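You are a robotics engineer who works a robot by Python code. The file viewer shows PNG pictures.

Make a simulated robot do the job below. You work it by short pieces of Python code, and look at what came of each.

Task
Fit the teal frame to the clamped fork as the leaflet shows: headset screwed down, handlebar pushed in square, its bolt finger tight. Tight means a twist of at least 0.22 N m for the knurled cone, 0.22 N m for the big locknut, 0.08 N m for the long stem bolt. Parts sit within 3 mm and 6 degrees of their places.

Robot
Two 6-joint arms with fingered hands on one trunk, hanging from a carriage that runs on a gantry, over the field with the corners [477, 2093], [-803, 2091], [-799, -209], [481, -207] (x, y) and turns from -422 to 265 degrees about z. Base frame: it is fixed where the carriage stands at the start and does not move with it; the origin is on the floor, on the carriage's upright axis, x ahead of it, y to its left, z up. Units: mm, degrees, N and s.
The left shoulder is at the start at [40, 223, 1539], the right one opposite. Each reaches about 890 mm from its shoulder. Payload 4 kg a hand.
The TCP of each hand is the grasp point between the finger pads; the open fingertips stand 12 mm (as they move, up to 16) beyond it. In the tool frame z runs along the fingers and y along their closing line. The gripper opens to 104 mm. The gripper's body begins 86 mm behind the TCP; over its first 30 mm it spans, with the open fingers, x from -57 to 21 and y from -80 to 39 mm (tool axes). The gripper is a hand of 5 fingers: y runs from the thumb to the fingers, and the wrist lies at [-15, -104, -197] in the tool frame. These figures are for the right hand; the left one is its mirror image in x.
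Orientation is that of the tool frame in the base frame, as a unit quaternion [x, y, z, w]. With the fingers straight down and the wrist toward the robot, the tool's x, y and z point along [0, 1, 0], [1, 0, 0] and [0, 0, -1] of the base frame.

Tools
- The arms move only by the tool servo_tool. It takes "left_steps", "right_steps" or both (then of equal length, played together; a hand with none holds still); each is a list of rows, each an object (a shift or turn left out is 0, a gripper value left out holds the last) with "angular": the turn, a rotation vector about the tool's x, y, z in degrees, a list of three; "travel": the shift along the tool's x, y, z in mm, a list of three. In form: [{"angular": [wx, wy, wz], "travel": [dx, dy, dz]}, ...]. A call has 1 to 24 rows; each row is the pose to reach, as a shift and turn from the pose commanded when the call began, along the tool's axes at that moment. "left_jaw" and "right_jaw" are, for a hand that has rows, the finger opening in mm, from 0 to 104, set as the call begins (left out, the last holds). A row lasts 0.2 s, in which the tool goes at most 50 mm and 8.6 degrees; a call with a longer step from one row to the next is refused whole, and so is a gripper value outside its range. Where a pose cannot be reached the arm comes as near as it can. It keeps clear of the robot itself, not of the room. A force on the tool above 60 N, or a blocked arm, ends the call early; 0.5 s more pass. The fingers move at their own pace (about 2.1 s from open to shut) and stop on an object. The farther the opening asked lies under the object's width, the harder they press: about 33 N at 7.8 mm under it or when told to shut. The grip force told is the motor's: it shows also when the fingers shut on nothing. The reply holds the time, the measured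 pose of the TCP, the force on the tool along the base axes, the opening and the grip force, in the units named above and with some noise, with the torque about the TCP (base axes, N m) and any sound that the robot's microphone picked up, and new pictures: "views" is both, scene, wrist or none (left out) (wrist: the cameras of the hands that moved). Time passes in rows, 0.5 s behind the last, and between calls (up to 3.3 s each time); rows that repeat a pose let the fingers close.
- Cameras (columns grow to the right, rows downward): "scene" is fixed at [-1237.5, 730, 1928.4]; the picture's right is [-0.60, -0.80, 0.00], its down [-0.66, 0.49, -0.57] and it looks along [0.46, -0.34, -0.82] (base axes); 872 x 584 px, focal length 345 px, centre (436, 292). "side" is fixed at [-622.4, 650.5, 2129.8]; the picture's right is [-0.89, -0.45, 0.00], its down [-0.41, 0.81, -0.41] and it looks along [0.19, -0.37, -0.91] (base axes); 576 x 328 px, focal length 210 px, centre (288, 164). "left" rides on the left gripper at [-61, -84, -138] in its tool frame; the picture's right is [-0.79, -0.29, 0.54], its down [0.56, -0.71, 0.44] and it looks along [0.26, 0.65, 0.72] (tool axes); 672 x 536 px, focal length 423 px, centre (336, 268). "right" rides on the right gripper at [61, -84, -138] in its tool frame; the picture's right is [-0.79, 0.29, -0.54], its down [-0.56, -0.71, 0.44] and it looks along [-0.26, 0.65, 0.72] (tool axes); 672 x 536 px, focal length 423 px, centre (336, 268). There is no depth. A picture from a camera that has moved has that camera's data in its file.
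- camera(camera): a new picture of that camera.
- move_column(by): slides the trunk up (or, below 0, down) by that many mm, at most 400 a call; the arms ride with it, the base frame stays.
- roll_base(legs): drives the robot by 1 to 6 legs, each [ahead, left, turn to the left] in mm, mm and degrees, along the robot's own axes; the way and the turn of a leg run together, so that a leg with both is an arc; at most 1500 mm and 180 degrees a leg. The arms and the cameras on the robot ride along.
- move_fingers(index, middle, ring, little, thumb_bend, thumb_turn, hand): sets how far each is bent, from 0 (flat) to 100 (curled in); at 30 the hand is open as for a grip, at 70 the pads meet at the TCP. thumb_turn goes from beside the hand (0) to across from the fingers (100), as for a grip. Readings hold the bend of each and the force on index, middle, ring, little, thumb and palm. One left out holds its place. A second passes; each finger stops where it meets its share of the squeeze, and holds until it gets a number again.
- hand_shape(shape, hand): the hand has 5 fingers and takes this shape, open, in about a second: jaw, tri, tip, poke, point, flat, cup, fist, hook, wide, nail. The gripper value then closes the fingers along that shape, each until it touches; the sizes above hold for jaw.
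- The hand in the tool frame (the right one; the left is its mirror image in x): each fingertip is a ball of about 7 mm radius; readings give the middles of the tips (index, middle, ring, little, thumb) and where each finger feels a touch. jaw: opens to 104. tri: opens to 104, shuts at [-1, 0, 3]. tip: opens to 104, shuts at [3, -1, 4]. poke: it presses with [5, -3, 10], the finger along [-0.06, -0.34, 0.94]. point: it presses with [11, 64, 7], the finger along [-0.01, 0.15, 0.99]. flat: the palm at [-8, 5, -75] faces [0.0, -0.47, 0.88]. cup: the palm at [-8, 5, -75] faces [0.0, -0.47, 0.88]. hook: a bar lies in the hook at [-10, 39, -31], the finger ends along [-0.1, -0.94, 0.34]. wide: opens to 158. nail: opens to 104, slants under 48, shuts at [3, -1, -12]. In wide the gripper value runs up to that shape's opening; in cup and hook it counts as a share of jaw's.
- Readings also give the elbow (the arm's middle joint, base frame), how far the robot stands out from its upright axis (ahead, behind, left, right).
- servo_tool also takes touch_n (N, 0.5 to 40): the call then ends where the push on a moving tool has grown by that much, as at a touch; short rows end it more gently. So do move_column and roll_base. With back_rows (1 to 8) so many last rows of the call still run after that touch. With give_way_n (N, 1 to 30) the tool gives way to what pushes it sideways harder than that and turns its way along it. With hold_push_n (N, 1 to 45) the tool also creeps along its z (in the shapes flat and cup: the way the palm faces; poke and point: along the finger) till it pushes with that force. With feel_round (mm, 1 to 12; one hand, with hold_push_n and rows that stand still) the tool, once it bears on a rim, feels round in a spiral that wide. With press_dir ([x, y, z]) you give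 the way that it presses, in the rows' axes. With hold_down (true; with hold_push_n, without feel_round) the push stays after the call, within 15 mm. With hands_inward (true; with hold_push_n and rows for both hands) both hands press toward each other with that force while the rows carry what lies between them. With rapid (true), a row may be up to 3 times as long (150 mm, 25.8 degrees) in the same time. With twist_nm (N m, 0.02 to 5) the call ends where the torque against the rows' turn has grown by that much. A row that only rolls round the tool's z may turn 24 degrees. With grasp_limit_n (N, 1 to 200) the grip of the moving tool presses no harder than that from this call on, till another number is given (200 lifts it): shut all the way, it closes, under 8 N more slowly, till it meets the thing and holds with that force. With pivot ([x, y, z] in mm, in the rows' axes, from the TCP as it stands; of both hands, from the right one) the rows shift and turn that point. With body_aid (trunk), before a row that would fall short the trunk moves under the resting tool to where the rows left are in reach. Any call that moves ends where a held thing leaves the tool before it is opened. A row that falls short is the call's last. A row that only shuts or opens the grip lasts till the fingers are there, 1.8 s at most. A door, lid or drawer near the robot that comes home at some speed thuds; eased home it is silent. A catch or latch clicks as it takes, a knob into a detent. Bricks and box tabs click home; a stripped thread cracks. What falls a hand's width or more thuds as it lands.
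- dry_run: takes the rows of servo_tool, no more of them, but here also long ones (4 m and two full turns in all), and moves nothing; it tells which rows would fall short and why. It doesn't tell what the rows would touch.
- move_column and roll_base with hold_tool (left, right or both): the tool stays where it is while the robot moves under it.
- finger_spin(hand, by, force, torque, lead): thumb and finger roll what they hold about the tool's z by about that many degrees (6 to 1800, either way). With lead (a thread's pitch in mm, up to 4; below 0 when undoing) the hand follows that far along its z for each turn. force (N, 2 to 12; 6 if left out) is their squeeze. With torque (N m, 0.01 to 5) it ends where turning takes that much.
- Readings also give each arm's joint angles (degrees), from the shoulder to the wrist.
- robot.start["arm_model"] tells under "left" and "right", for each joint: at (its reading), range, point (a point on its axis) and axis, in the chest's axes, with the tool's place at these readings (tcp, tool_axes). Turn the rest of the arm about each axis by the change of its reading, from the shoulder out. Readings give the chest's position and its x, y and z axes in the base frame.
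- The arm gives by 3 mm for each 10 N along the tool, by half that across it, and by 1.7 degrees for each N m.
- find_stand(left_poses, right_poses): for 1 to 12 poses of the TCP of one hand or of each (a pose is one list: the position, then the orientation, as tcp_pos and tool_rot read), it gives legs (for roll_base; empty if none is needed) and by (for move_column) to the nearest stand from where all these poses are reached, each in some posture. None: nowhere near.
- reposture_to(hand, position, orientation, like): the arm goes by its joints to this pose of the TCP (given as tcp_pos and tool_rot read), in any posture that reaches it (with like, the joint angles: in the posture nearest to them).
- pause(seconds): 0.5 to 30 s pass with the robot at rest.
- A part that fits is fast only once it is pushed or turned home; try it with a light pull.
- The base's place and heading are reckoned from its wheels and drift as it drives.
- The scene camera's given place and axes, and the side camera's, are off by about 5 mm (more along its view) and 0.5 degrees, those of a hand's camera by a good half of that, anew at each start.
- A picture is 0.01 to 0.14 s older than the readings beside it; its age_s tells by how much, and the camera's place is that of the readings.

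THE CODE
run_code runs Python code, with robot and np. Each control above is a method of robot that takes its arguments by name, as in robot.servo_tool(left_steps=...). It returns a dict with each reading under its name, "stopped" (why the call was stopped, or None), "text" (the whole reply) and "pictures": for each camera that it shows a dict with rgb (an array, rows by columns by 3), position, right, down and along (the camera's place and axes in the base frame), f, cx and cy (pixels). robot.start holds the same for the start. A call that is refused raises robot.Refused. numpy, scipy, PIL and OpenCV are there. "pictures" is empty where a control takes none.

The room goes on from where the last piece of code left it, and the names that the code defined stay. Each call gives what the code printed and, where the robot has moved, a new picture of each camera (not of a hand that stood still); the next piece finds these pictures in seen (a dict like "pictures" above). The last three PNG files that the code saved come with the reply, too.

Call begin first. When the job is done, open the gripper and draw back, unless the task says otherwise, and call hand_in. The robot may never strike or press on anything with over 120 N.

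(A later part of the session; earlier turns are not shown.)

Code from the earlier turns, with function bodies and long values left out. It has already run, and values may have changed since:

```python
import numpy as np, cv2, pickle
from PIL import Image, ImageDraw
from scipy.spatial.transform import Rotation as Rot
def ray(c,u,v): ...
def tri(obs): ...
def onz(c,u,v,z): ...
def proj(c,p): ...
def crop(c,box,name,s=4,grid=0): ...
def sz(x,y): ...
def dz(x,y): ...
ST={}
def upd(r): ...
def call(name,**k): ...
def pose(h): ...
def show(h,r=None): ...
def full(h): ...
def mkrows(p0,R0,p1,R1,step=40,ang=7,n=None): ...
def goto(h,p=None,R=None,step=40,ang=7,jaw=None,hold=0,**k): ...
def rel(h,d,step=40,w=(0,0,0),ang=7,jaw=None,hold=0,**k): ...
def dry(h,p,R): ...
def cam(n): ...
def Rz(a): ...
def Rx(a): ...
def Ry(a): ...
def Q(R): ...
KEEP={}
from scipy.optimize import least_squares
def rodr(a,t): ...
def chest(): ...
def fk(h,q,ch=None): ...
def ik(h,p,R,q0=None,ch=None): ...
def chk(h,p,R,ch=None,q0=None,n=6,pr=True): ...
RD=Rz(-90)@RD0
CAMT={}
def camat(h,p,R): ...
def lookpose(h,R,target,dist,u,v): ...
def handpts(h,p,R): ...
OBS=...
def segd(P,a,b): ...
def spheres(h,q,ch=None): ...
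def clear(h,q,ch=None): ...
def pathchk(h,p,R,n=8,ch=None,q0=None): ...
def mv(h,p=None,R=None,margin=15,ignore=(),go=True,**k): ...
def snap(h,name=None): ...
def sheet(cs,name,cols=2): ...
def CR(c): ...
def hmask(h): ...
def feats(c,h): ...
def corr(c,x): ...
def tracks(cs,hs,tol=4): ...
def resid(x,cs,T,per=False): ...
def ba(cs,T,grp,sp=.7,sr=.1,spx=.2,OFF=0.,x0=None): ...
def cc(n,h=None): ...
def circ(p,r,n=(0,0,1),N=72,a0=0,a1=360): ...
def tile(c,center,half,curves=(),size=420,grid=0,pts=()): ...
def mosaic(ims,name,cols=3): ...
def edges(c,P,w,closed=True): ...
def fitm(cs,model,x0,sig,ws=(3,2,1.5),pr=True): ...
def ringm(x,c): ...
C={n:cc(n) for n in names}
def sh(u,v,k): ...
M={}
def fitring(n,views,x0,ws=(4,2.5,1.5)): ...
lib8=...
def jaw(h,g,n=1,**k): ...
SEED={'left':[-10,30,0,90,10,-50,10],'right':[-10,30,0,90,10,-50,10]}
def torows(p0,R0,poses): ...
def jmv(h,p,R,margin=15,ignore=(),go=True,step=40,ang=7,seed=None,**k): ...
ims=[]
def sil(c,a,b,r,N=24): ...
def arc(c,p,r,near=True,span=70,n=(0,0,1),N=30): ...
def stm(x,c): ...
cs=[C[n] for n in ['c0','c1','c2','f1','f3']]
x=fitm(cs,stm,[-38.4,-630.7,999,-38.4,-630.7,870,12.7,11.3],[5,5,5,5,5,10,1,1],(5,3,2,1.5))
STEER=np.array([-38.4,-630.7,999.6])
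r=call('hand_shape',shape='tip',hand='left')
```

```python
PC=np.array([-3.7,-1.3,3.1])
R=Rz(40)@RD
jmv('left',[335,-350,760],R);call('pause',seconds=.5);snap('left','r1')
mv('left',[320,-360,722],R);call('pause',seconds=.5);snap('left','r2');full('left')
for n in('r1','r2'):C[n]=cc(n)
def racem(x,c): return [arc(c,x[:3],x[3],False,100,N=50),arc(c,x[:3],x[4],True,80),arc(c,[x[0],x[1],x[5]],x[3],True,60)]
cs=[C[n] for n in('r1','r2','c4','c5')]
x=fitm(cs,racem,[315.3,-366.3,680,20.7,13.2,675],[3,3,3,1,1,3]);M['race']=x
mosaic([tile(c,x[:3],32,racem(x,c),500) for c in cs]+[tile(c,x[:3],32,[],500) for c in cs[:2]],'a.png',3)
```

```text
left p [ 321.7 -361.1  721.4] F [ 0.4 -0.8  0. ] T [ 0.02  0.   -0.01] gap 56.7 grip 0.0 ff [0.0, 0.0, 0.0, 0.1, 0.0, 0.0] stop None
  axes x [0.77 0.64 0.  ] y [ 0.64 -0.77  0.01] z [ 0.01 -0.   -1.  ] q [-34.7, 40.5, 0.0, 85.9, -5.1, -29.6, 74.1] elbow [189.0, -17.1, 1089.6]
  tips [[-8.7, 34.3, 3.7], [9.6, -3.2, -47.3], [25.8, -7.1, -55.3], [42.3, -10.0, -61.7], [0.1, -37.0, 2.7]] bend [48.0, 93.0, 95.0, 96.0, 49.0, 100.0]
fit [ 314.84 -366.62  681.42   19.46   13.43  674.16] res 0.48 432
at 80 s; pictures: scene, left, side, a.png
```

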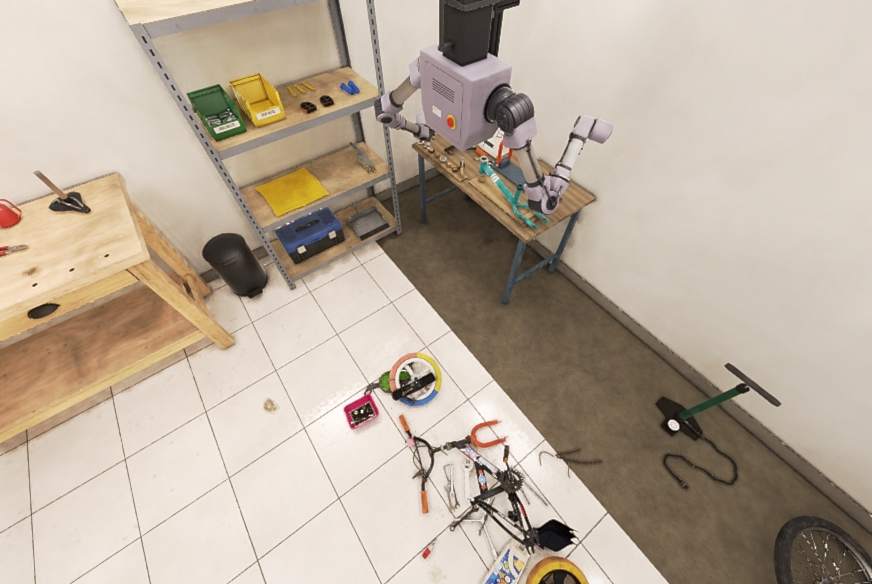

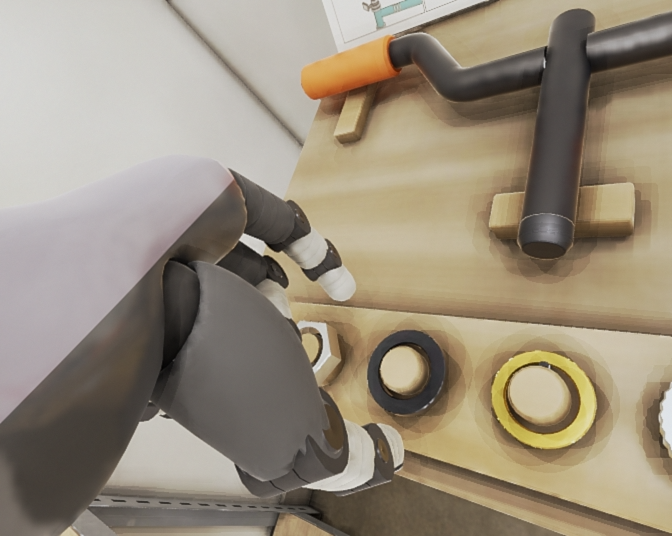

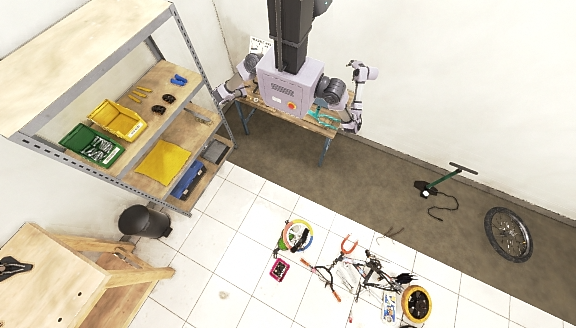

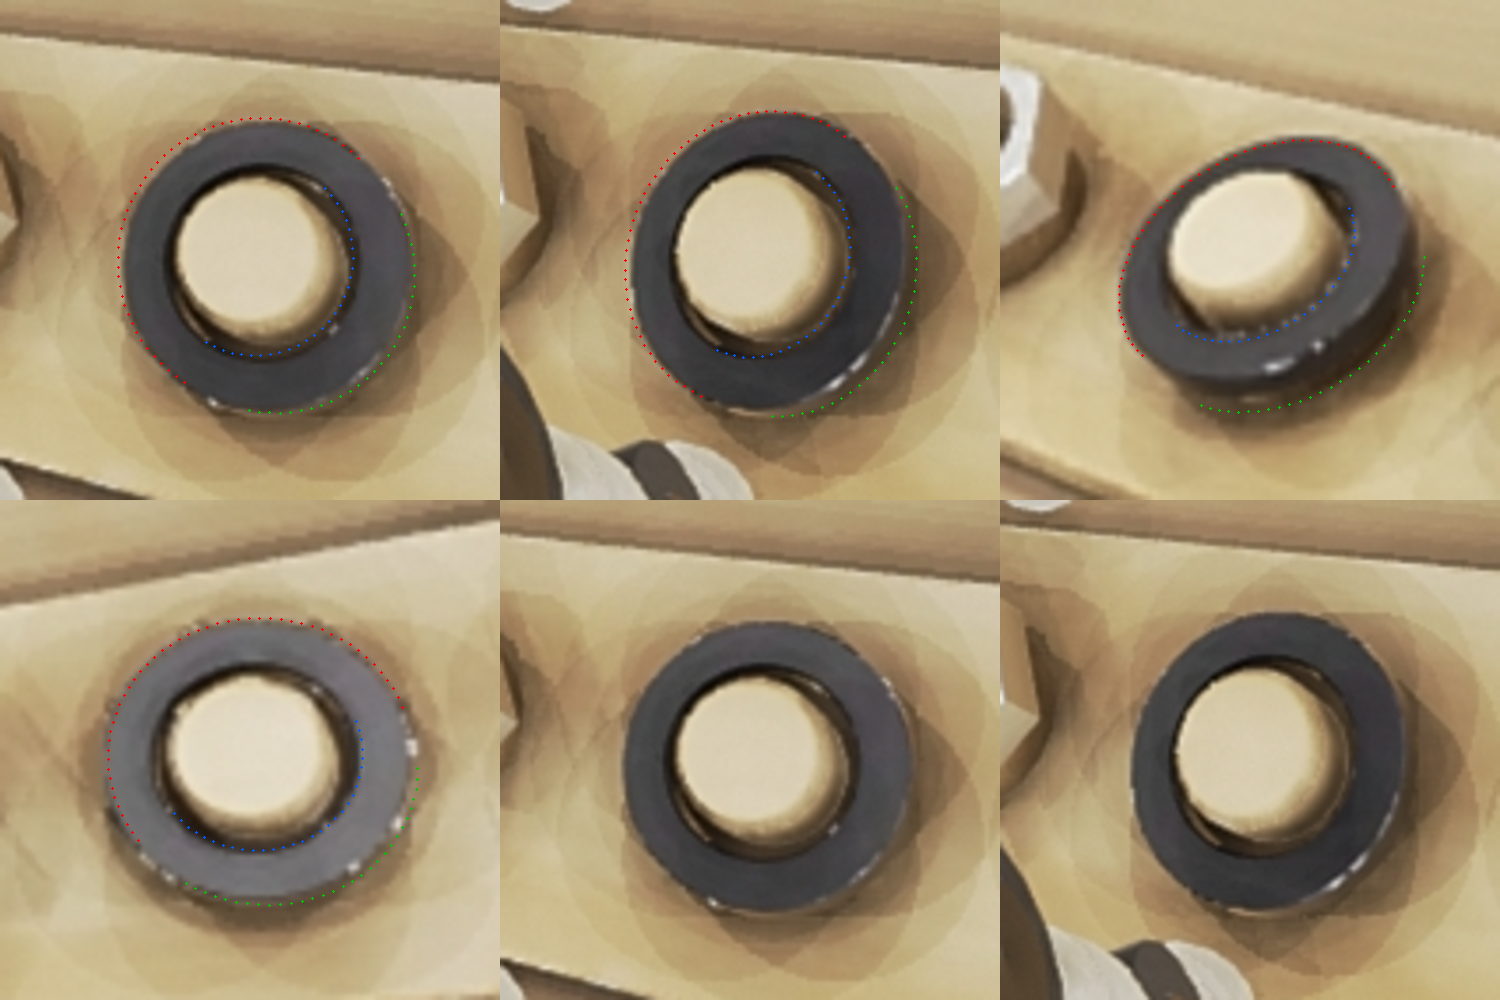

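```python
lib9=r'''
CT={'left':np.array([-61.5,-83.7,-138.2]),'right':np.array([61.2,-84.3,-138.1])}
def est(h,c=None):
    c=c or snap(h);Rc=CR(c)@CR(CAMT[h]).T;p,R=pose(h)
    Rm=Rot.from_matrix([Rc,R]).mean().as_matrix()
    return (p+np.array(c['position'])-Rm@CT[h])/2,Rm
def fine(h,p,R,n=2,tol=.6,**k):
    for i in range(n):
        a,A=est(h);e=np.array(p)-a;ea=np.degrees(Rot.from_matrix(R@A.T).magnitude())
        if np.linalg.norm(e)<tol and ea<.4: break
        rows=mkrows(a,A,p,R,20,5);k[h+'_steps']=rows+[rows[-1]];r=call('servo_tool',**k)
        if r['stopped']: print('STOP',r['stopped']);break
    a,A=est(h);print('fine err',a-np.array(p),np.degrees(Rot.from_matrix(A@R.T).as_rotvec()))
    return a,A
def tipsw(h):
    p,R=pose(h);return p+np.array(ST[h+'_fingertips'])@R.T
def touch(r=None):
    r=r or ST
    return {k:v for k,v in r.items() if 'touch' in k or 'sound' in k or 'mic' in k}
def tail(r,n=3):
    L=r['text'].split('\n');keys=('clock','left_','right_','trunk travel','robot x','stands out','chest ')
    return [l for l in L if not l.startswith(keys) or 'touch' in l]
'''
open('lib9.py','w').write(lib9);exec(lib9)
R=Rz(40)@RD;tg=np.array([315.0,-366.5,677.3])-R@PC
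fine('left',tg+[0,0,18],R)
r=rel('left',[0,0,-18],step=6,touch_n=4);print(tail(r));full('left');print(tipsw('left'))
c=cc(snap('left'));mosaic([tile(c,M['race'][:3],50,racem(M['race'],c)+[circ(t,7,c['along'],20) for t in tipsw('left')[[0,4]]],800)],'a.png')
```

```text
fine err [-0.23  0.54  0.38] [-0.43  0.01 -0.01]
STOP stopped in row 3 (left hand): the force on the tool changed by as much as was asked; the commanded pose now lies on the row's line, as far along as the tool got
["left joints allow a turn about the tool's z of: [10.0, -150.0]", "stopped in row 3 (left hand): the force on the tool changed by as much as was asked; the commanded pose now lies on the row's line, as far along as the tool got"]
left p [ 318.3 -365.3  680. ] F [-0.2  0.4  0.7] T [ 0.   -0.04  0.  ] gap 56.8 grip 0.0 ff [0.0, 0.1, 0.0, 0.1, 0.3, 0.0] stop stopped in row 3 (left hand): the force on the tool changed by as much as was asked; the commanded pose now lies on the row's line, as far along as the tool got
  axes x [ 0.77  0.64 -0.  ] y [ 0.64 -0.77  0.01] z [ 0.   -0.01 -1.  ] q [-27.5, 34.1, 0.0, 75.7, -6.3, -24.4, 68.0] elbow [154.6, -33.2, 1053.4]
  tips [[-8.7, 34.3, 3.7], [9.6, -3.2, -47.3], [25.8, -7.1, -55.3], [42.3, -10.0, -61.7], [0.1, -37.0, 2.7]] bend [48.0, 93.0, 95.0, 96.0, 49.0, 100.0]
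[[ 333.68 -397.2   676.57]
 [ 323.56 -356.29  727.23]
 [ 333.46 -342.83  735.13]
 [ 344.23 -329.95  741.43]
 [ 294.6  -336.91  677.05]]
at 83 s; pictures: scene, left, side, a.png
```

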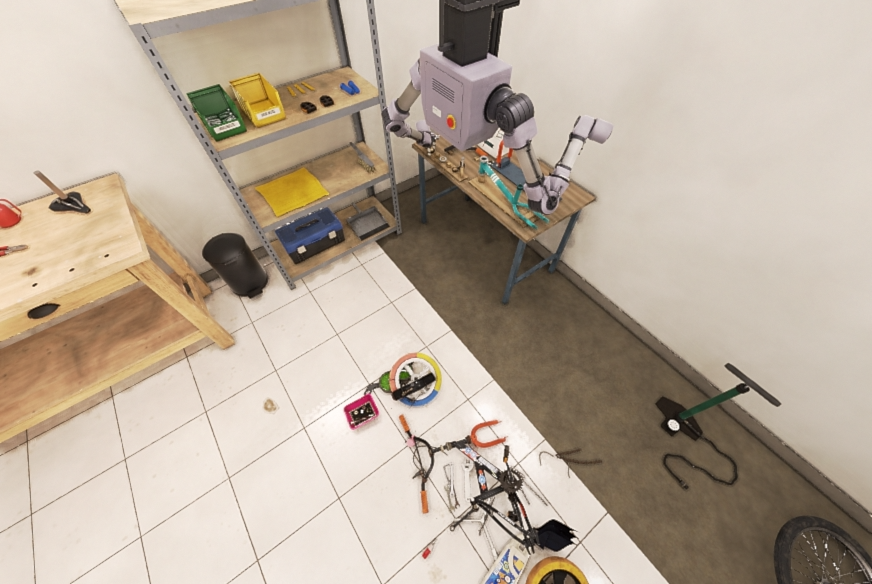

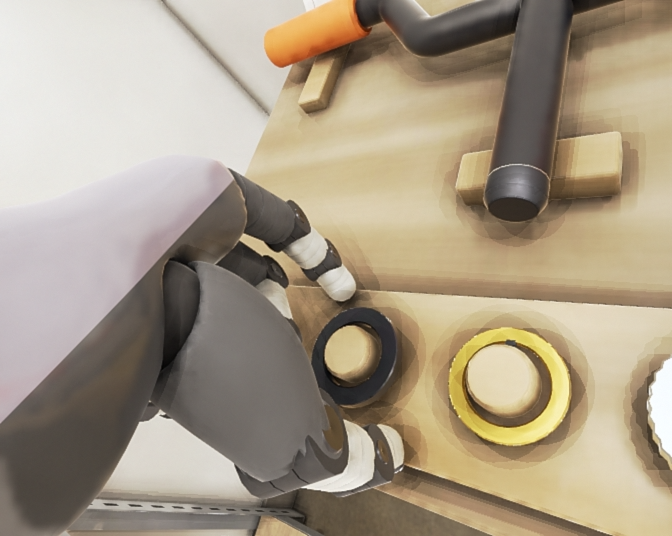

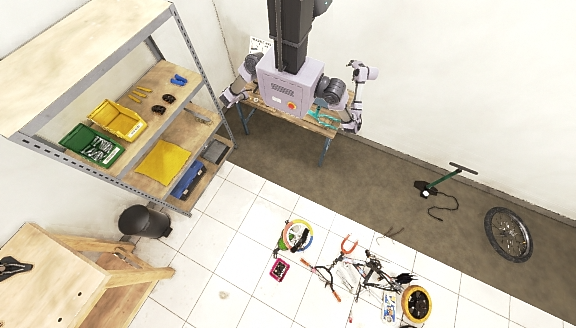

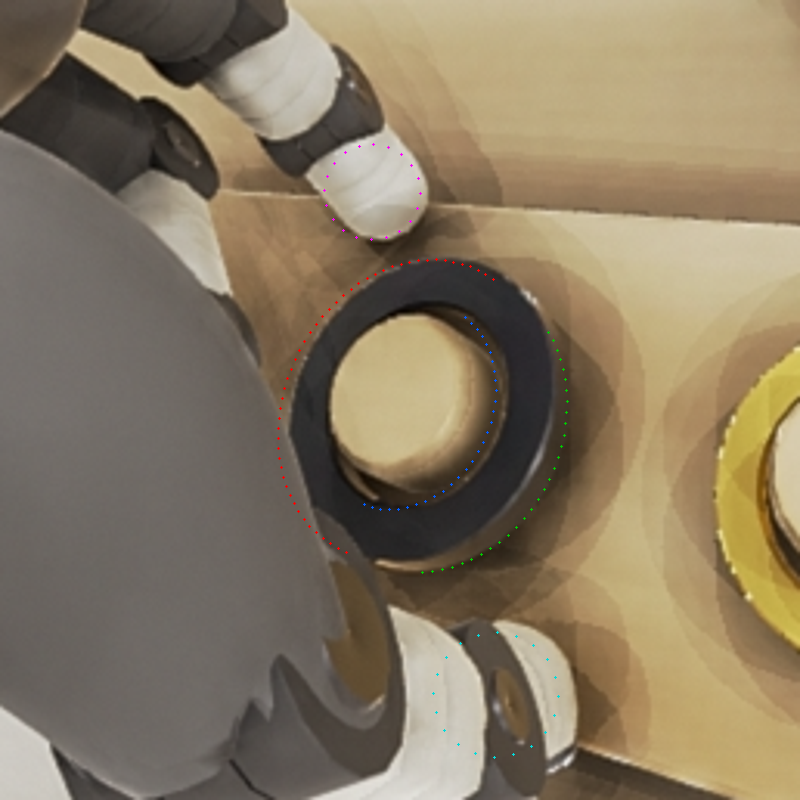

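```python
rel('left',[0,0,1.0])
r=jaw('left',20,3,grasp_limit_n=8);print(tail(r));full('left')
r=jaw('left',20,3);show('left');print(tail(r))
r=rel('left',[0,0,30],step=4,touch_n=6);print(tail(r));full('left')
c=cc(snap('left','r3'));p,R=pose('left');mosaic([tile(c,p+R@PC,45,[circ(t,7,c['along'],20) for t in tipsw('left')[[0,4]]],800)],'a.png')
```

```text
['left_touch: [[-7.6, 18.0, 3.8], -, -, -, [-1.4, -22.4, 4.4]]', "left joints allow a turn about the tool's z of: [10.0, -150.0]"]
left p [ 319.4 -363.5  681.5] F [-0.7  0.5  0.9] T [0.04 0.03 0.01] gap 34.1 grip 3.9 ff [4.6, 0.0, 0.0, 0.0, 5.5, 0.0] stop None
  axes x [ 0.77  0.64 -0.  ] y [ 0.64 -0.77  0.  ] z [ 0.   -0.01 -1.  ] q [-27.7, 34.3, 0.0, 75.8, -6.3, -24.4, 68.3] elbow [158.2, -35.3, 1055.2]
  tips [[-7.7, 22.3, 3.8], [9.1, -3.8, -49.4], [25.7, -7.1, -57.2], [42.1, -11.0, -62.3], [0.4, -27.7, 3.3]] bend [58.0, 94.0, 96.0, 97.0, 56.0, 100.0]
left p [ 319.2 -363.5  681.4] F [-1.2 -0.1  0. ] T [-0.05 -0.03  0.01] gap 34.2 grip 3.7 ff [4.9, 0.1, 0.1, 0.0, 4.2, 0.0] stop None
['left_touch: [[-7.7, 17.6, 6.1], -, -, -, [-0.8, -21.3, 2.3]]', "left joints allow a turn about the tool's z of: [10.0, -150.0]"]
['left_touch: [[-7.8, 18.1, 4.1], -, -, -, [-1.6, -21.6, 4.0]]', "left joints allow a turn about the tool's z of: [20.0, -150.0]"]
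left p [ 317.9 -365.   712.1] F [-0.7  0.1 -0.5] T [ 0.03 -0.02  0.02] gap 34.2 grip 3.7 ff [4.0, 0.1, 0.0, 0.0, 4.1, 0.0] stop None
  axes x [ 0.77  0.64 -0.  ] y [ 0.64 -0.77  0.  ] z [ 0.   -0.01 -1.  ] q [-32.3, 38.5, 0.0, 83.5, -4.9, -28.6, 71.8] elbow [181.2, -20.8, 1077.2]
  tips [[-7.6, 23.4, 4.7], [9.8, -4.0, -54.2], [27.0, -5.8, -60.9], [42.3, -9.5, -66.6], [1.0, -26.9, 3.2]] bend [58.0, 98.0, 99.0, 100.0, 56.0, 100.0]
at 87 s; pictures: scene, left, side, a.png
```

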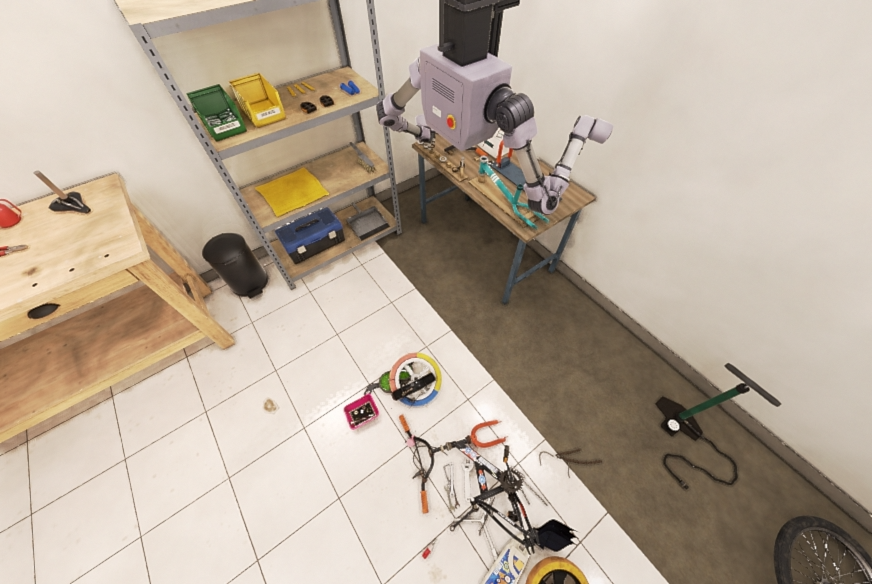

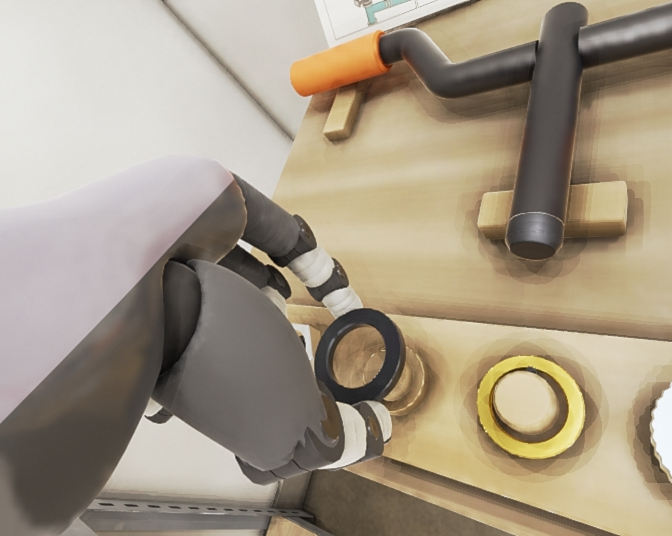

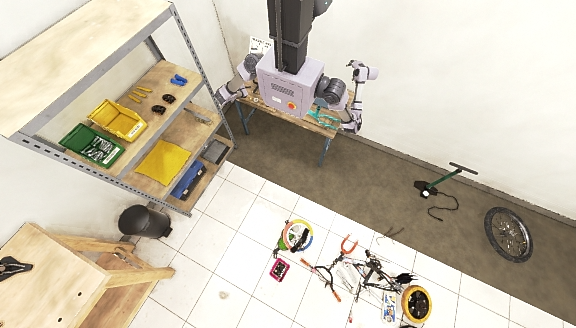

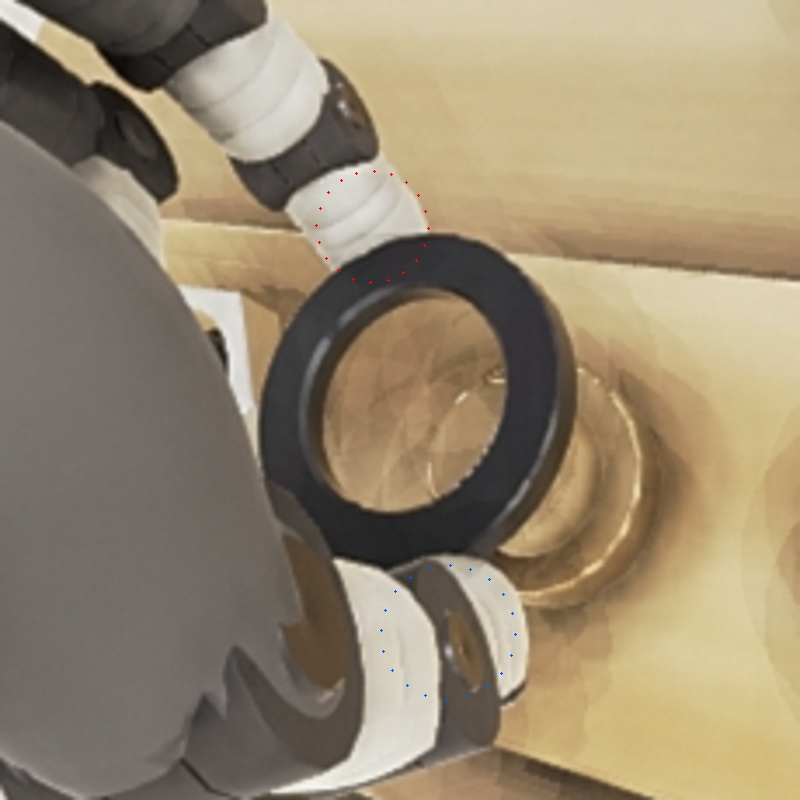

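```python
mv('left',[300,-400,800],Rz(35)@RD,step=25)
jmv('left',[90,-560,1040],Rz(-5)@RD,step=30)
RF=Rz(-20)@RD;RC=np.array([-4.7,-1.7,4.0])
mv('left',STEER+[0,0,25]-RF@RC,RF,step=20);full('left')
for yaw,pit,d,u,v in[(60,-35,300,190,200),(75,-35,280,200,220),(75,-45,260,200,220),(60,-45,280,150,220),(85,-40,250,230,220),(70,-30,270,150,200)]:
    R=Rz(yaw)@RD@Rx(pit);p=lookpose('right',R,STEER,d,u,v);print(yaw,pit,camat('right',p,R)['position'])
    try: jmv('right',p,R,go=False)
    except Exception as e: print(e)
```

```text
mv left [ -35. -634. 1029.] q [  24.   -2.    0.  115.   10. -104.  -14.] ikerr 0.0 {'fork': (9, 0)} 
Traceback (most recent call last):
  File "code34", line 5, in <module>
    mv('left',STEER+[0,0,25]-RF@RC,RF,step=20);full('left')
    ~~^^^^^^^^^^^^^^^^^^^^^^^^^^^^^^^^^^^^^^^^
RuntimeError: move not made
at 92 s; pictures: scene, left, side
```

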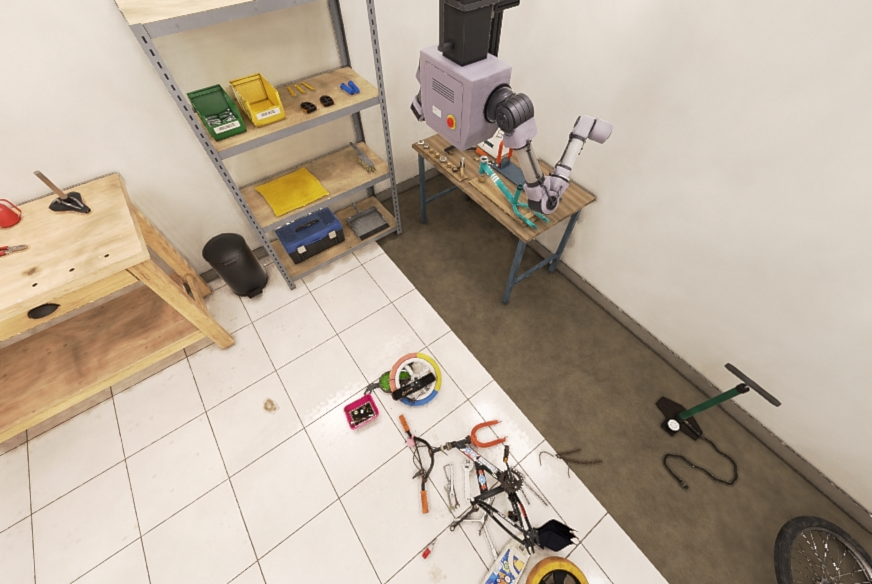

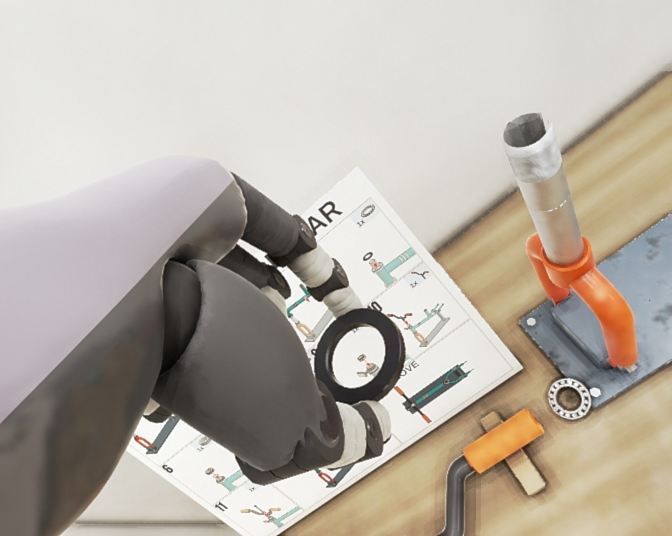

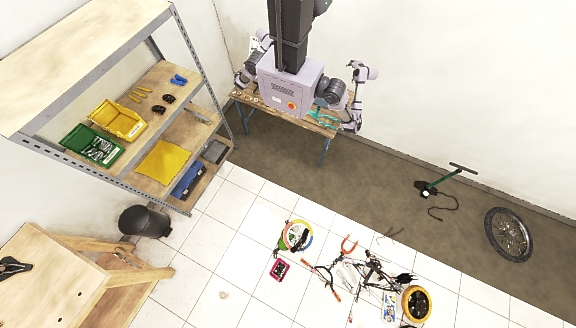

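```python
snap('left','r4')
OBS['fork']=([-38,-631,860],[-38,-631,988],14)
r=call('move_column',by=60,hold_tool='both');print(r['stopped'],r['chest position'])
mv('left',STEER+[0,0,25]-RF@RC,RF,step=20);full('left')
for yaw,pit,d,u,v in[(60,-35,300,190,200),(75,-35,280,200,220),(75,-45,260,200,220),(60,-45,280,150,220),(85,-40,250,230,220),(70,-30,270,150,200)]:
    R=Rz(yaw)@RD@Rx(pit);p=lookpose('right',R,STEER,d,u,v);print(yaw,pit,camat('right',p,R)['position'])
    try: jmv('right',p,R,go=False)
    except Exception as e: print(e)
```

```text
None [-259.6, -99.9, 1378.5]
mv left [ -35. -634. 1029.] q [ 18.  -2.   0. 112.  10. -95. -16.] ikerr 0.0 {'fork': (18, 0)} 
left p [ -35.8 -634.7 1030. ] F [-0.7 -0.4 -0.1] T [ 0.   -0.01  0.  ] gap 32.1 grip 3.7 ff [3.8, 0.1, 0.1, 0.0, 3.9, 0.0] stop None
  axes x [ 0.94 -0.34 -0.01] y [-0.34 -0.94 -0.  ] z [-0.    0.01 -1.  ] q [18.7, -2.0, 0.0, 111.2, 9.9, -95.0, -15.6] elbow [-48.5, -280.0, 1061.8]
  tips [[-7.5, 21.4, 5.0], [9.8, -4.0, -54.2], [26.2, -6.6, -62.2], [43.2, -8.6, -66.3], [-0.5, -27.3, 3.4]] bend [58.0, 98.0, 100.0, 100.0, 56.0, 100.0]
60 -35 [-300.78 -513.31 1085.49]
no ik [ 13.86 -22.     0.    99.49  41.22 -75.32 -59.57] 7.8290445631421965
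75 -35 [-299.17 -577.35 1086.51]
jmv right [-171. -675. 1022.] q [ 28. -19.   0.  81.  49. -80. -66.] {} right hand would fall short: row 8, 9 (row 8: the arm would meet the robot's body; short by 23.0 mm and 3.0 degrees; another posture of the arm reaches the last pose; with body_aid the robot looks for a place from which the rows are in reach) zmin 1005
75 -45 [-290.46 -578.5  1036.23]
jmv right [-154. -678.  999.] q [ 27. -16.   0.  72.  63. -72. -77.] {} right hand would fall short: row 10 (row 10: the arm would meet the robot's body; short by 24.0 mm and 3.0 degrees; another posture of the arm reaches the last pose; with body_aid the robot looks for a place from which the rows are in reach) zmin 986
60 -45 [-293.17 -528.78 1055.3 ]
jmv right [-187. -661. 1018.] q [ 14. -21.   0.  94.  51. -66. -66.] {} right hand would fall short: row 6, 7, 8 (row 6: the arm would meet the robot's body; short by 9.0 mm and 1.0 degrees; the last pose is in reach with the trunk moved by 100.0 mm; with body_aid the robot looks for a place from which the rows are in reach) zmin 1007
85 -40 [-283.02 -610.33 1046.98]
jmv right [-135. -685.  996.] q [ 38. -17.   0.  56.  62. -78. -81.] {}  zmin 978
70 -30 [-281.18 -589.14 1110.19]
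no ik [ 30.48 -22.     0.    79.49  39.53 -77.82 -60.99] 1.5267943746811004
at 95 s; pictures: scene, left, side
```

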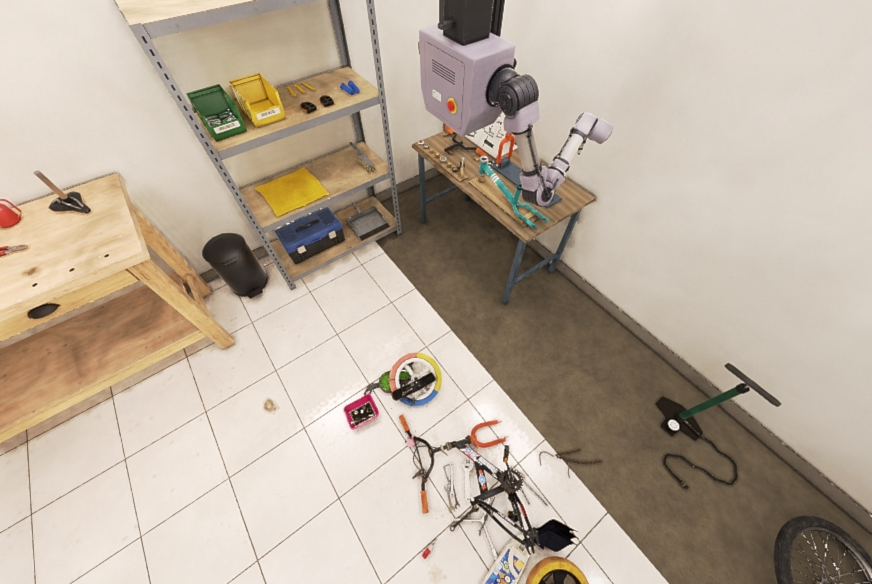

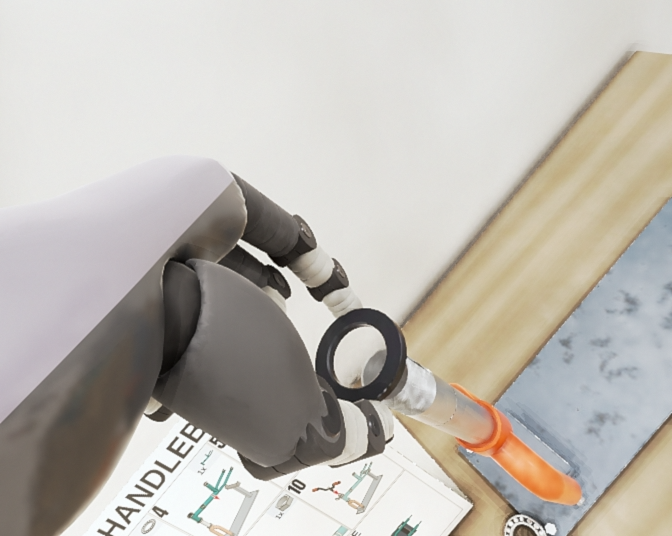

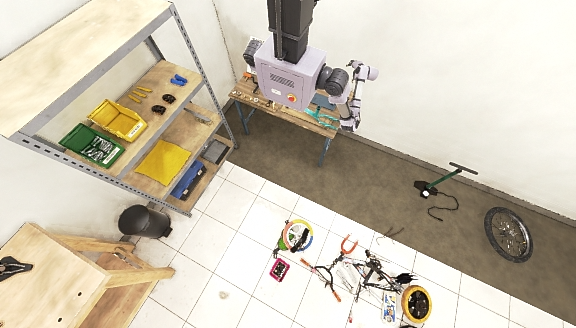

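```python
RV=Rz(85)@RD@Rx(-42);PV=lookpose('right',RV,STEER,275,230,220)
jmv('right',PV,RV);call('pause',seconds=.5);full('right')
a=cc(snap('right','a1'));b=cc(snap('left','a2'))
mosaic([tile(c,STEER+[0,0,15],45,[circ(STEER,12.7),circ(STEER+[0,0,27.5],20)],750) for c in(a,b)],'a.png')
```

```text
right p [-159.6 -681.5  995.1] F [-0.8  0.4  0.8] T [ 0.02 -0.03 -0.01] gap 103.5 grip 0.2 ff [0.1, 0.1, 0.0, 0.0, 0.0, 0.0] stop None
  axes x [ 0.09  1.   -0.  ] y [ 0.74 -0.07  0.67] z [ 0.67 -0.06 -0.74] q [36.8, -13.7, 0.0, 58.6, 66.7, -79.4, -81.6] elbow [-404.6, -366.4, 1130.1]
  tips [[11.0, 57.7, 3.5], [-9.1, 58.5, 4.0], [-31.1, 58.8, -0.5], [-54.7, 54.2, -18.2], [0.2, -58.5, 2.4]] bend [30.0, 30.0, 30.0, 30.0, 30.0, 98.0]
at 98 s; pictures: scene, right, side, a.png
```

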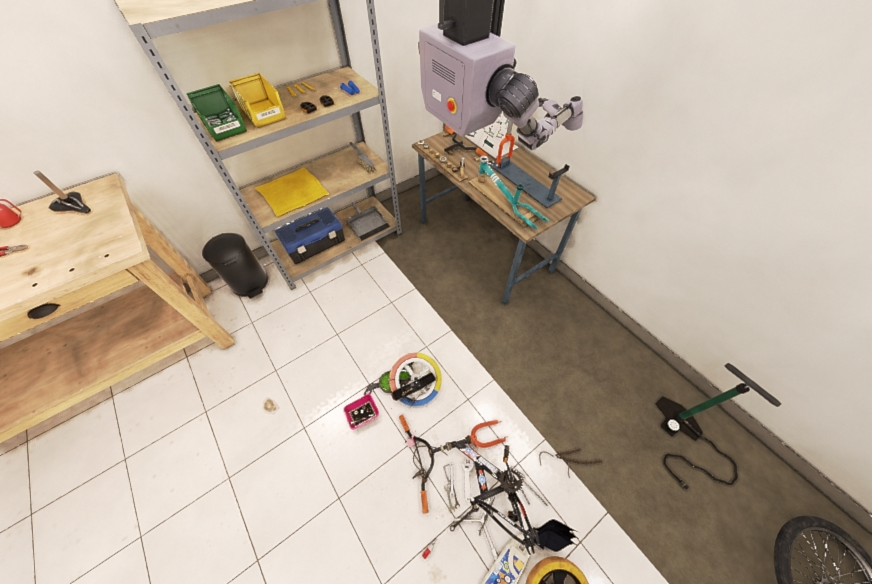

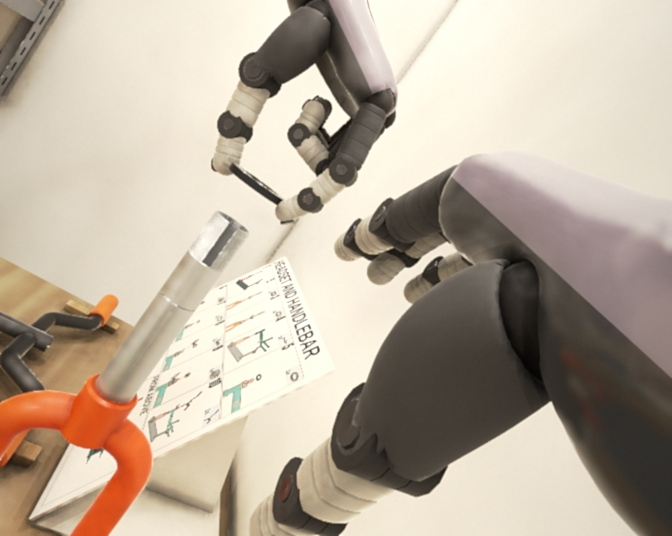

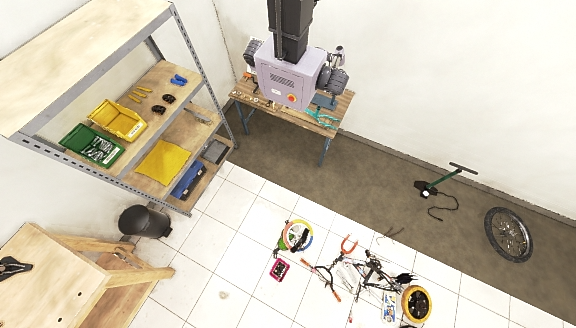

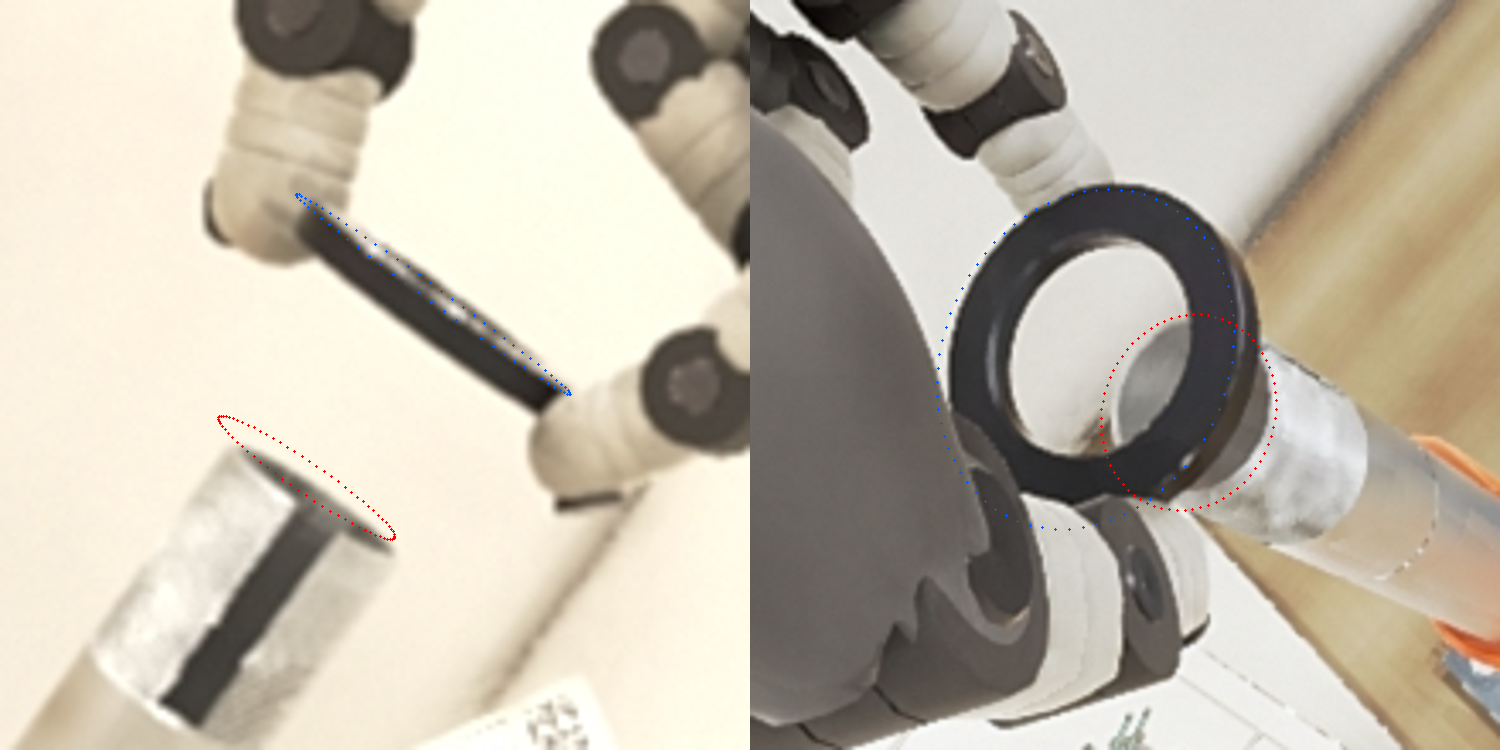

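```python
lib10=r'''
def virt(c,center,half,size):
    o=np.array(c['position']);a=np.array(center)-o;D=np.linalg.norm(a);a/=D
    up=np.array([0,0,1.]) if abs(a[2])<.97 else np.array([0,-1.,0]);r=np.cross(a,up);r/=np.linalg.norm(r);d=np.cross(a,r)
    return dict(position=o,right=r,down=d,along=a,f=size/2*D/half,cx=size/2,cy=size/2)
def vtile(c,center,half,curves=(),size=600):
    v=virt(c,center,half,size);K=lambda c:np.array([[c['f'],0,c['cx']],[0,c['f'],c['cy']],[0,0,1]])
    H=K(c)@CR(c).T@CR(v)@np.linalg.inv(K(v))
    im=Image.fromarray(cv2.warpPerspective(c['rgb'],H,(size,size),flags=cv2.INTER_CUBIC|cv2.WARP_INVERSE_MAP));d=ImageDraw.Draw(im)
    cols=[(255,0,0),(0,90,255),(0,200,0),(255,0,255),(0,220,220),(255,140,0)]
    for k,P in enumerate(curves):
        for x,y in proj(v,P): d.ellipse([x-1,y-1,x+1,y+1],fill=cols[k%6])
    im.v=v
    return im
def fitc(c,curves,ws=(5,3,2,1.5),sig=(.01,.01,.01,.5,.5,.15),pr=True):
    x=np.zeros(6);sig=np.array(sig)
    for w in ws:
        c2=corr(c,x);E=[edges(c2,P,w,False) for P in curves]
        if '_g' in c2: c['_g']=c2['_g']
        def fun(x):
            c2=corr(c,x);return np.concatenate([x/sig]+[(((proj(c2,P)-q)*n).sum(1))[ok] for P,(q,n,ok) in zip(curves,E)])
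        s=least_squares(fun,x,loss='cauchy',f_scale=.6,x_scale=sig);x=s.x
    if pr: print('camfit',x,round(np.median(abs(s.fun[6:])),2))
    return corr(c,x)
def nrm(a,b): 
    n=np.array([np.tan(np.radians(a)),np.tan(np.radians(b)),1.]);return n/np.linalg.norm(n)
def zz(z): return np.array([STEER[0],STEER[1],z])
'''
open('lib10.py','w').write(lib10);exec(lib10)
def stc(c,lo=875): return sil(c,zz(lo),zz(994),12.6,40)+[arc(c,zz(865),12.6,True,60),arc(c,zz(865),17,True,60)]
print(ST['chest position'])
mosaic([vtile(c,zz(950),100,stc(c)+[circ(STEER,12.6)],900) for c in(a,b)],'a.png')
```

```text
[-259.6, -99.9, 1378.5]
at 98 s; pictures: a.png
```

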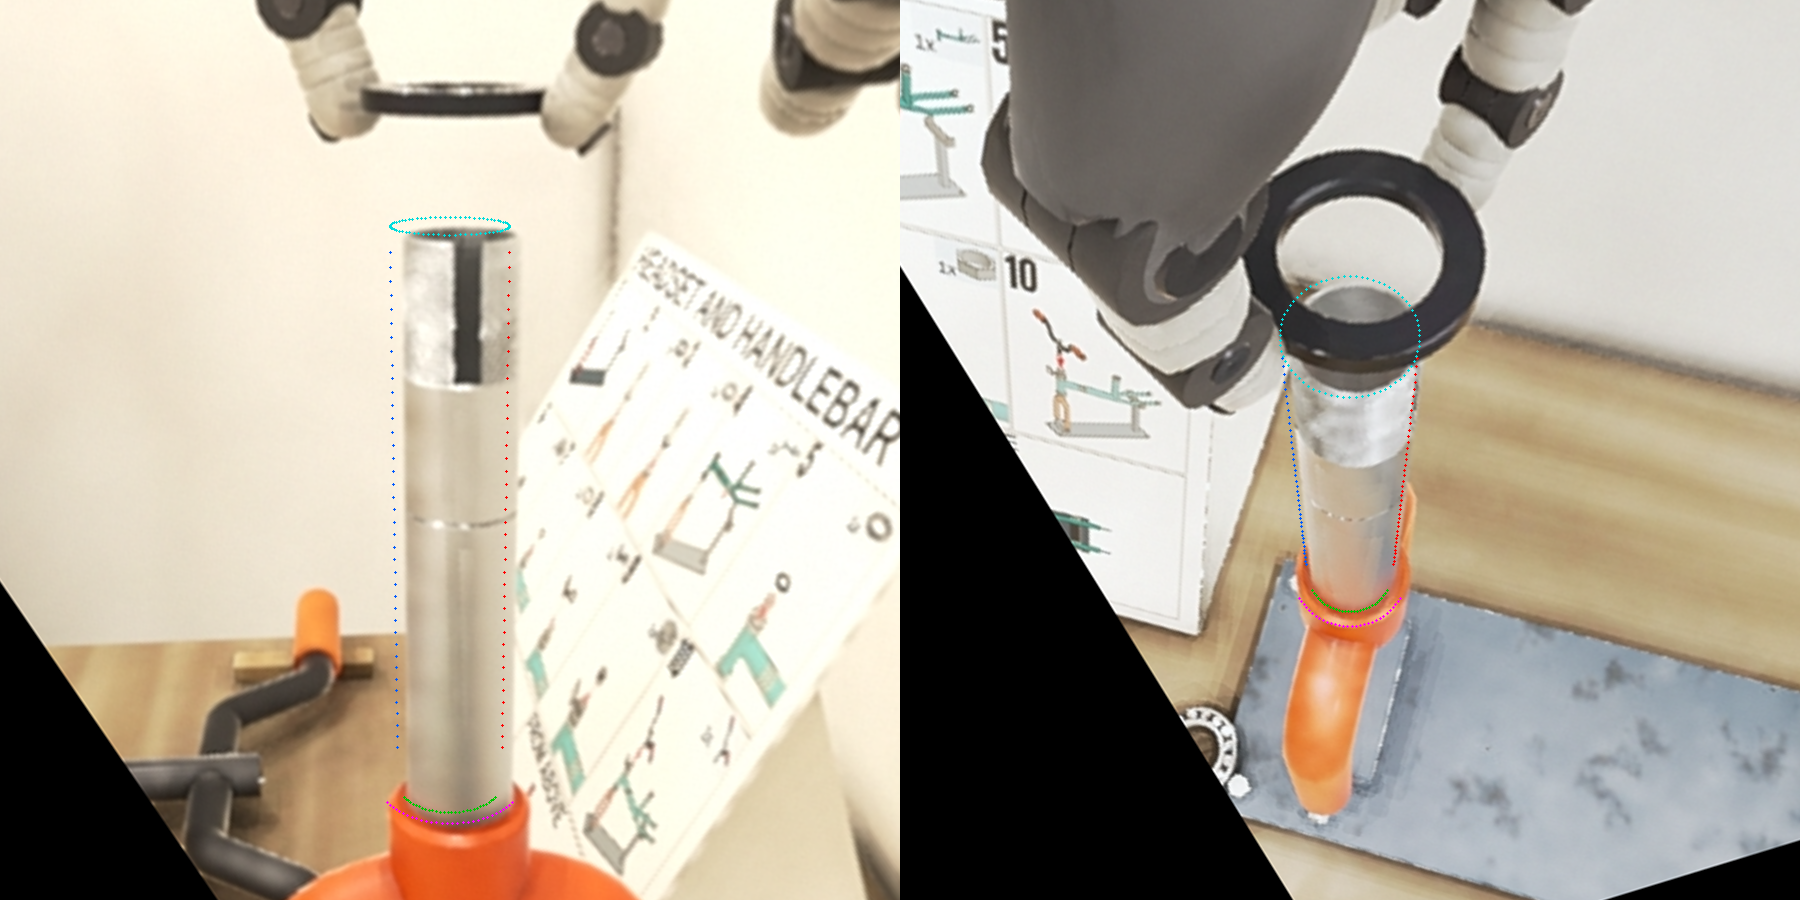

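```python
def two(center,half,curves=lambda c:[],name='a.png',size=800,hands=('right','left'),line=True):
    cs=[cc(snap(h)) for h in hands];ims=[]
    for c in cs:
        im=vtile(c,center,half,curves(c),size);d=ImageDraw.Draw(im)
        for k in range(-half//10*10,half+1,10):
            x=size/2+k*size/2/half;d.line([(x,0),(x,12)],fill=(255,0,0));d.text((x+2,12),str(k),fill=(255,0,0))
        ims.append(im);print('right dir',im.v['right'],'dist',np.linalg.norm(c['position']-center).round())
    mosaic(ims,name);return cs
rel('left',[1.9,-1.0,-16],step=8,hold=1);show('left')
a,b=two(zz(1000),40)
```

```text
left p [ -33.3 -634.3 1012.4] F [ 0.5 -0.1 -0.7] T [-0.02 -0.02  0.02] gap 32.4 grip 3.4 ff [3.9, 0.0, 0.0, 0.1, 3.8, 0.0] stop None
right dir [-0.08 -1.    0.  ] dist 275.0
right dir [-0.97 -0.24  0.  ] dist 180.0
at 99 s; pictures: scene, left, side, a.png
```

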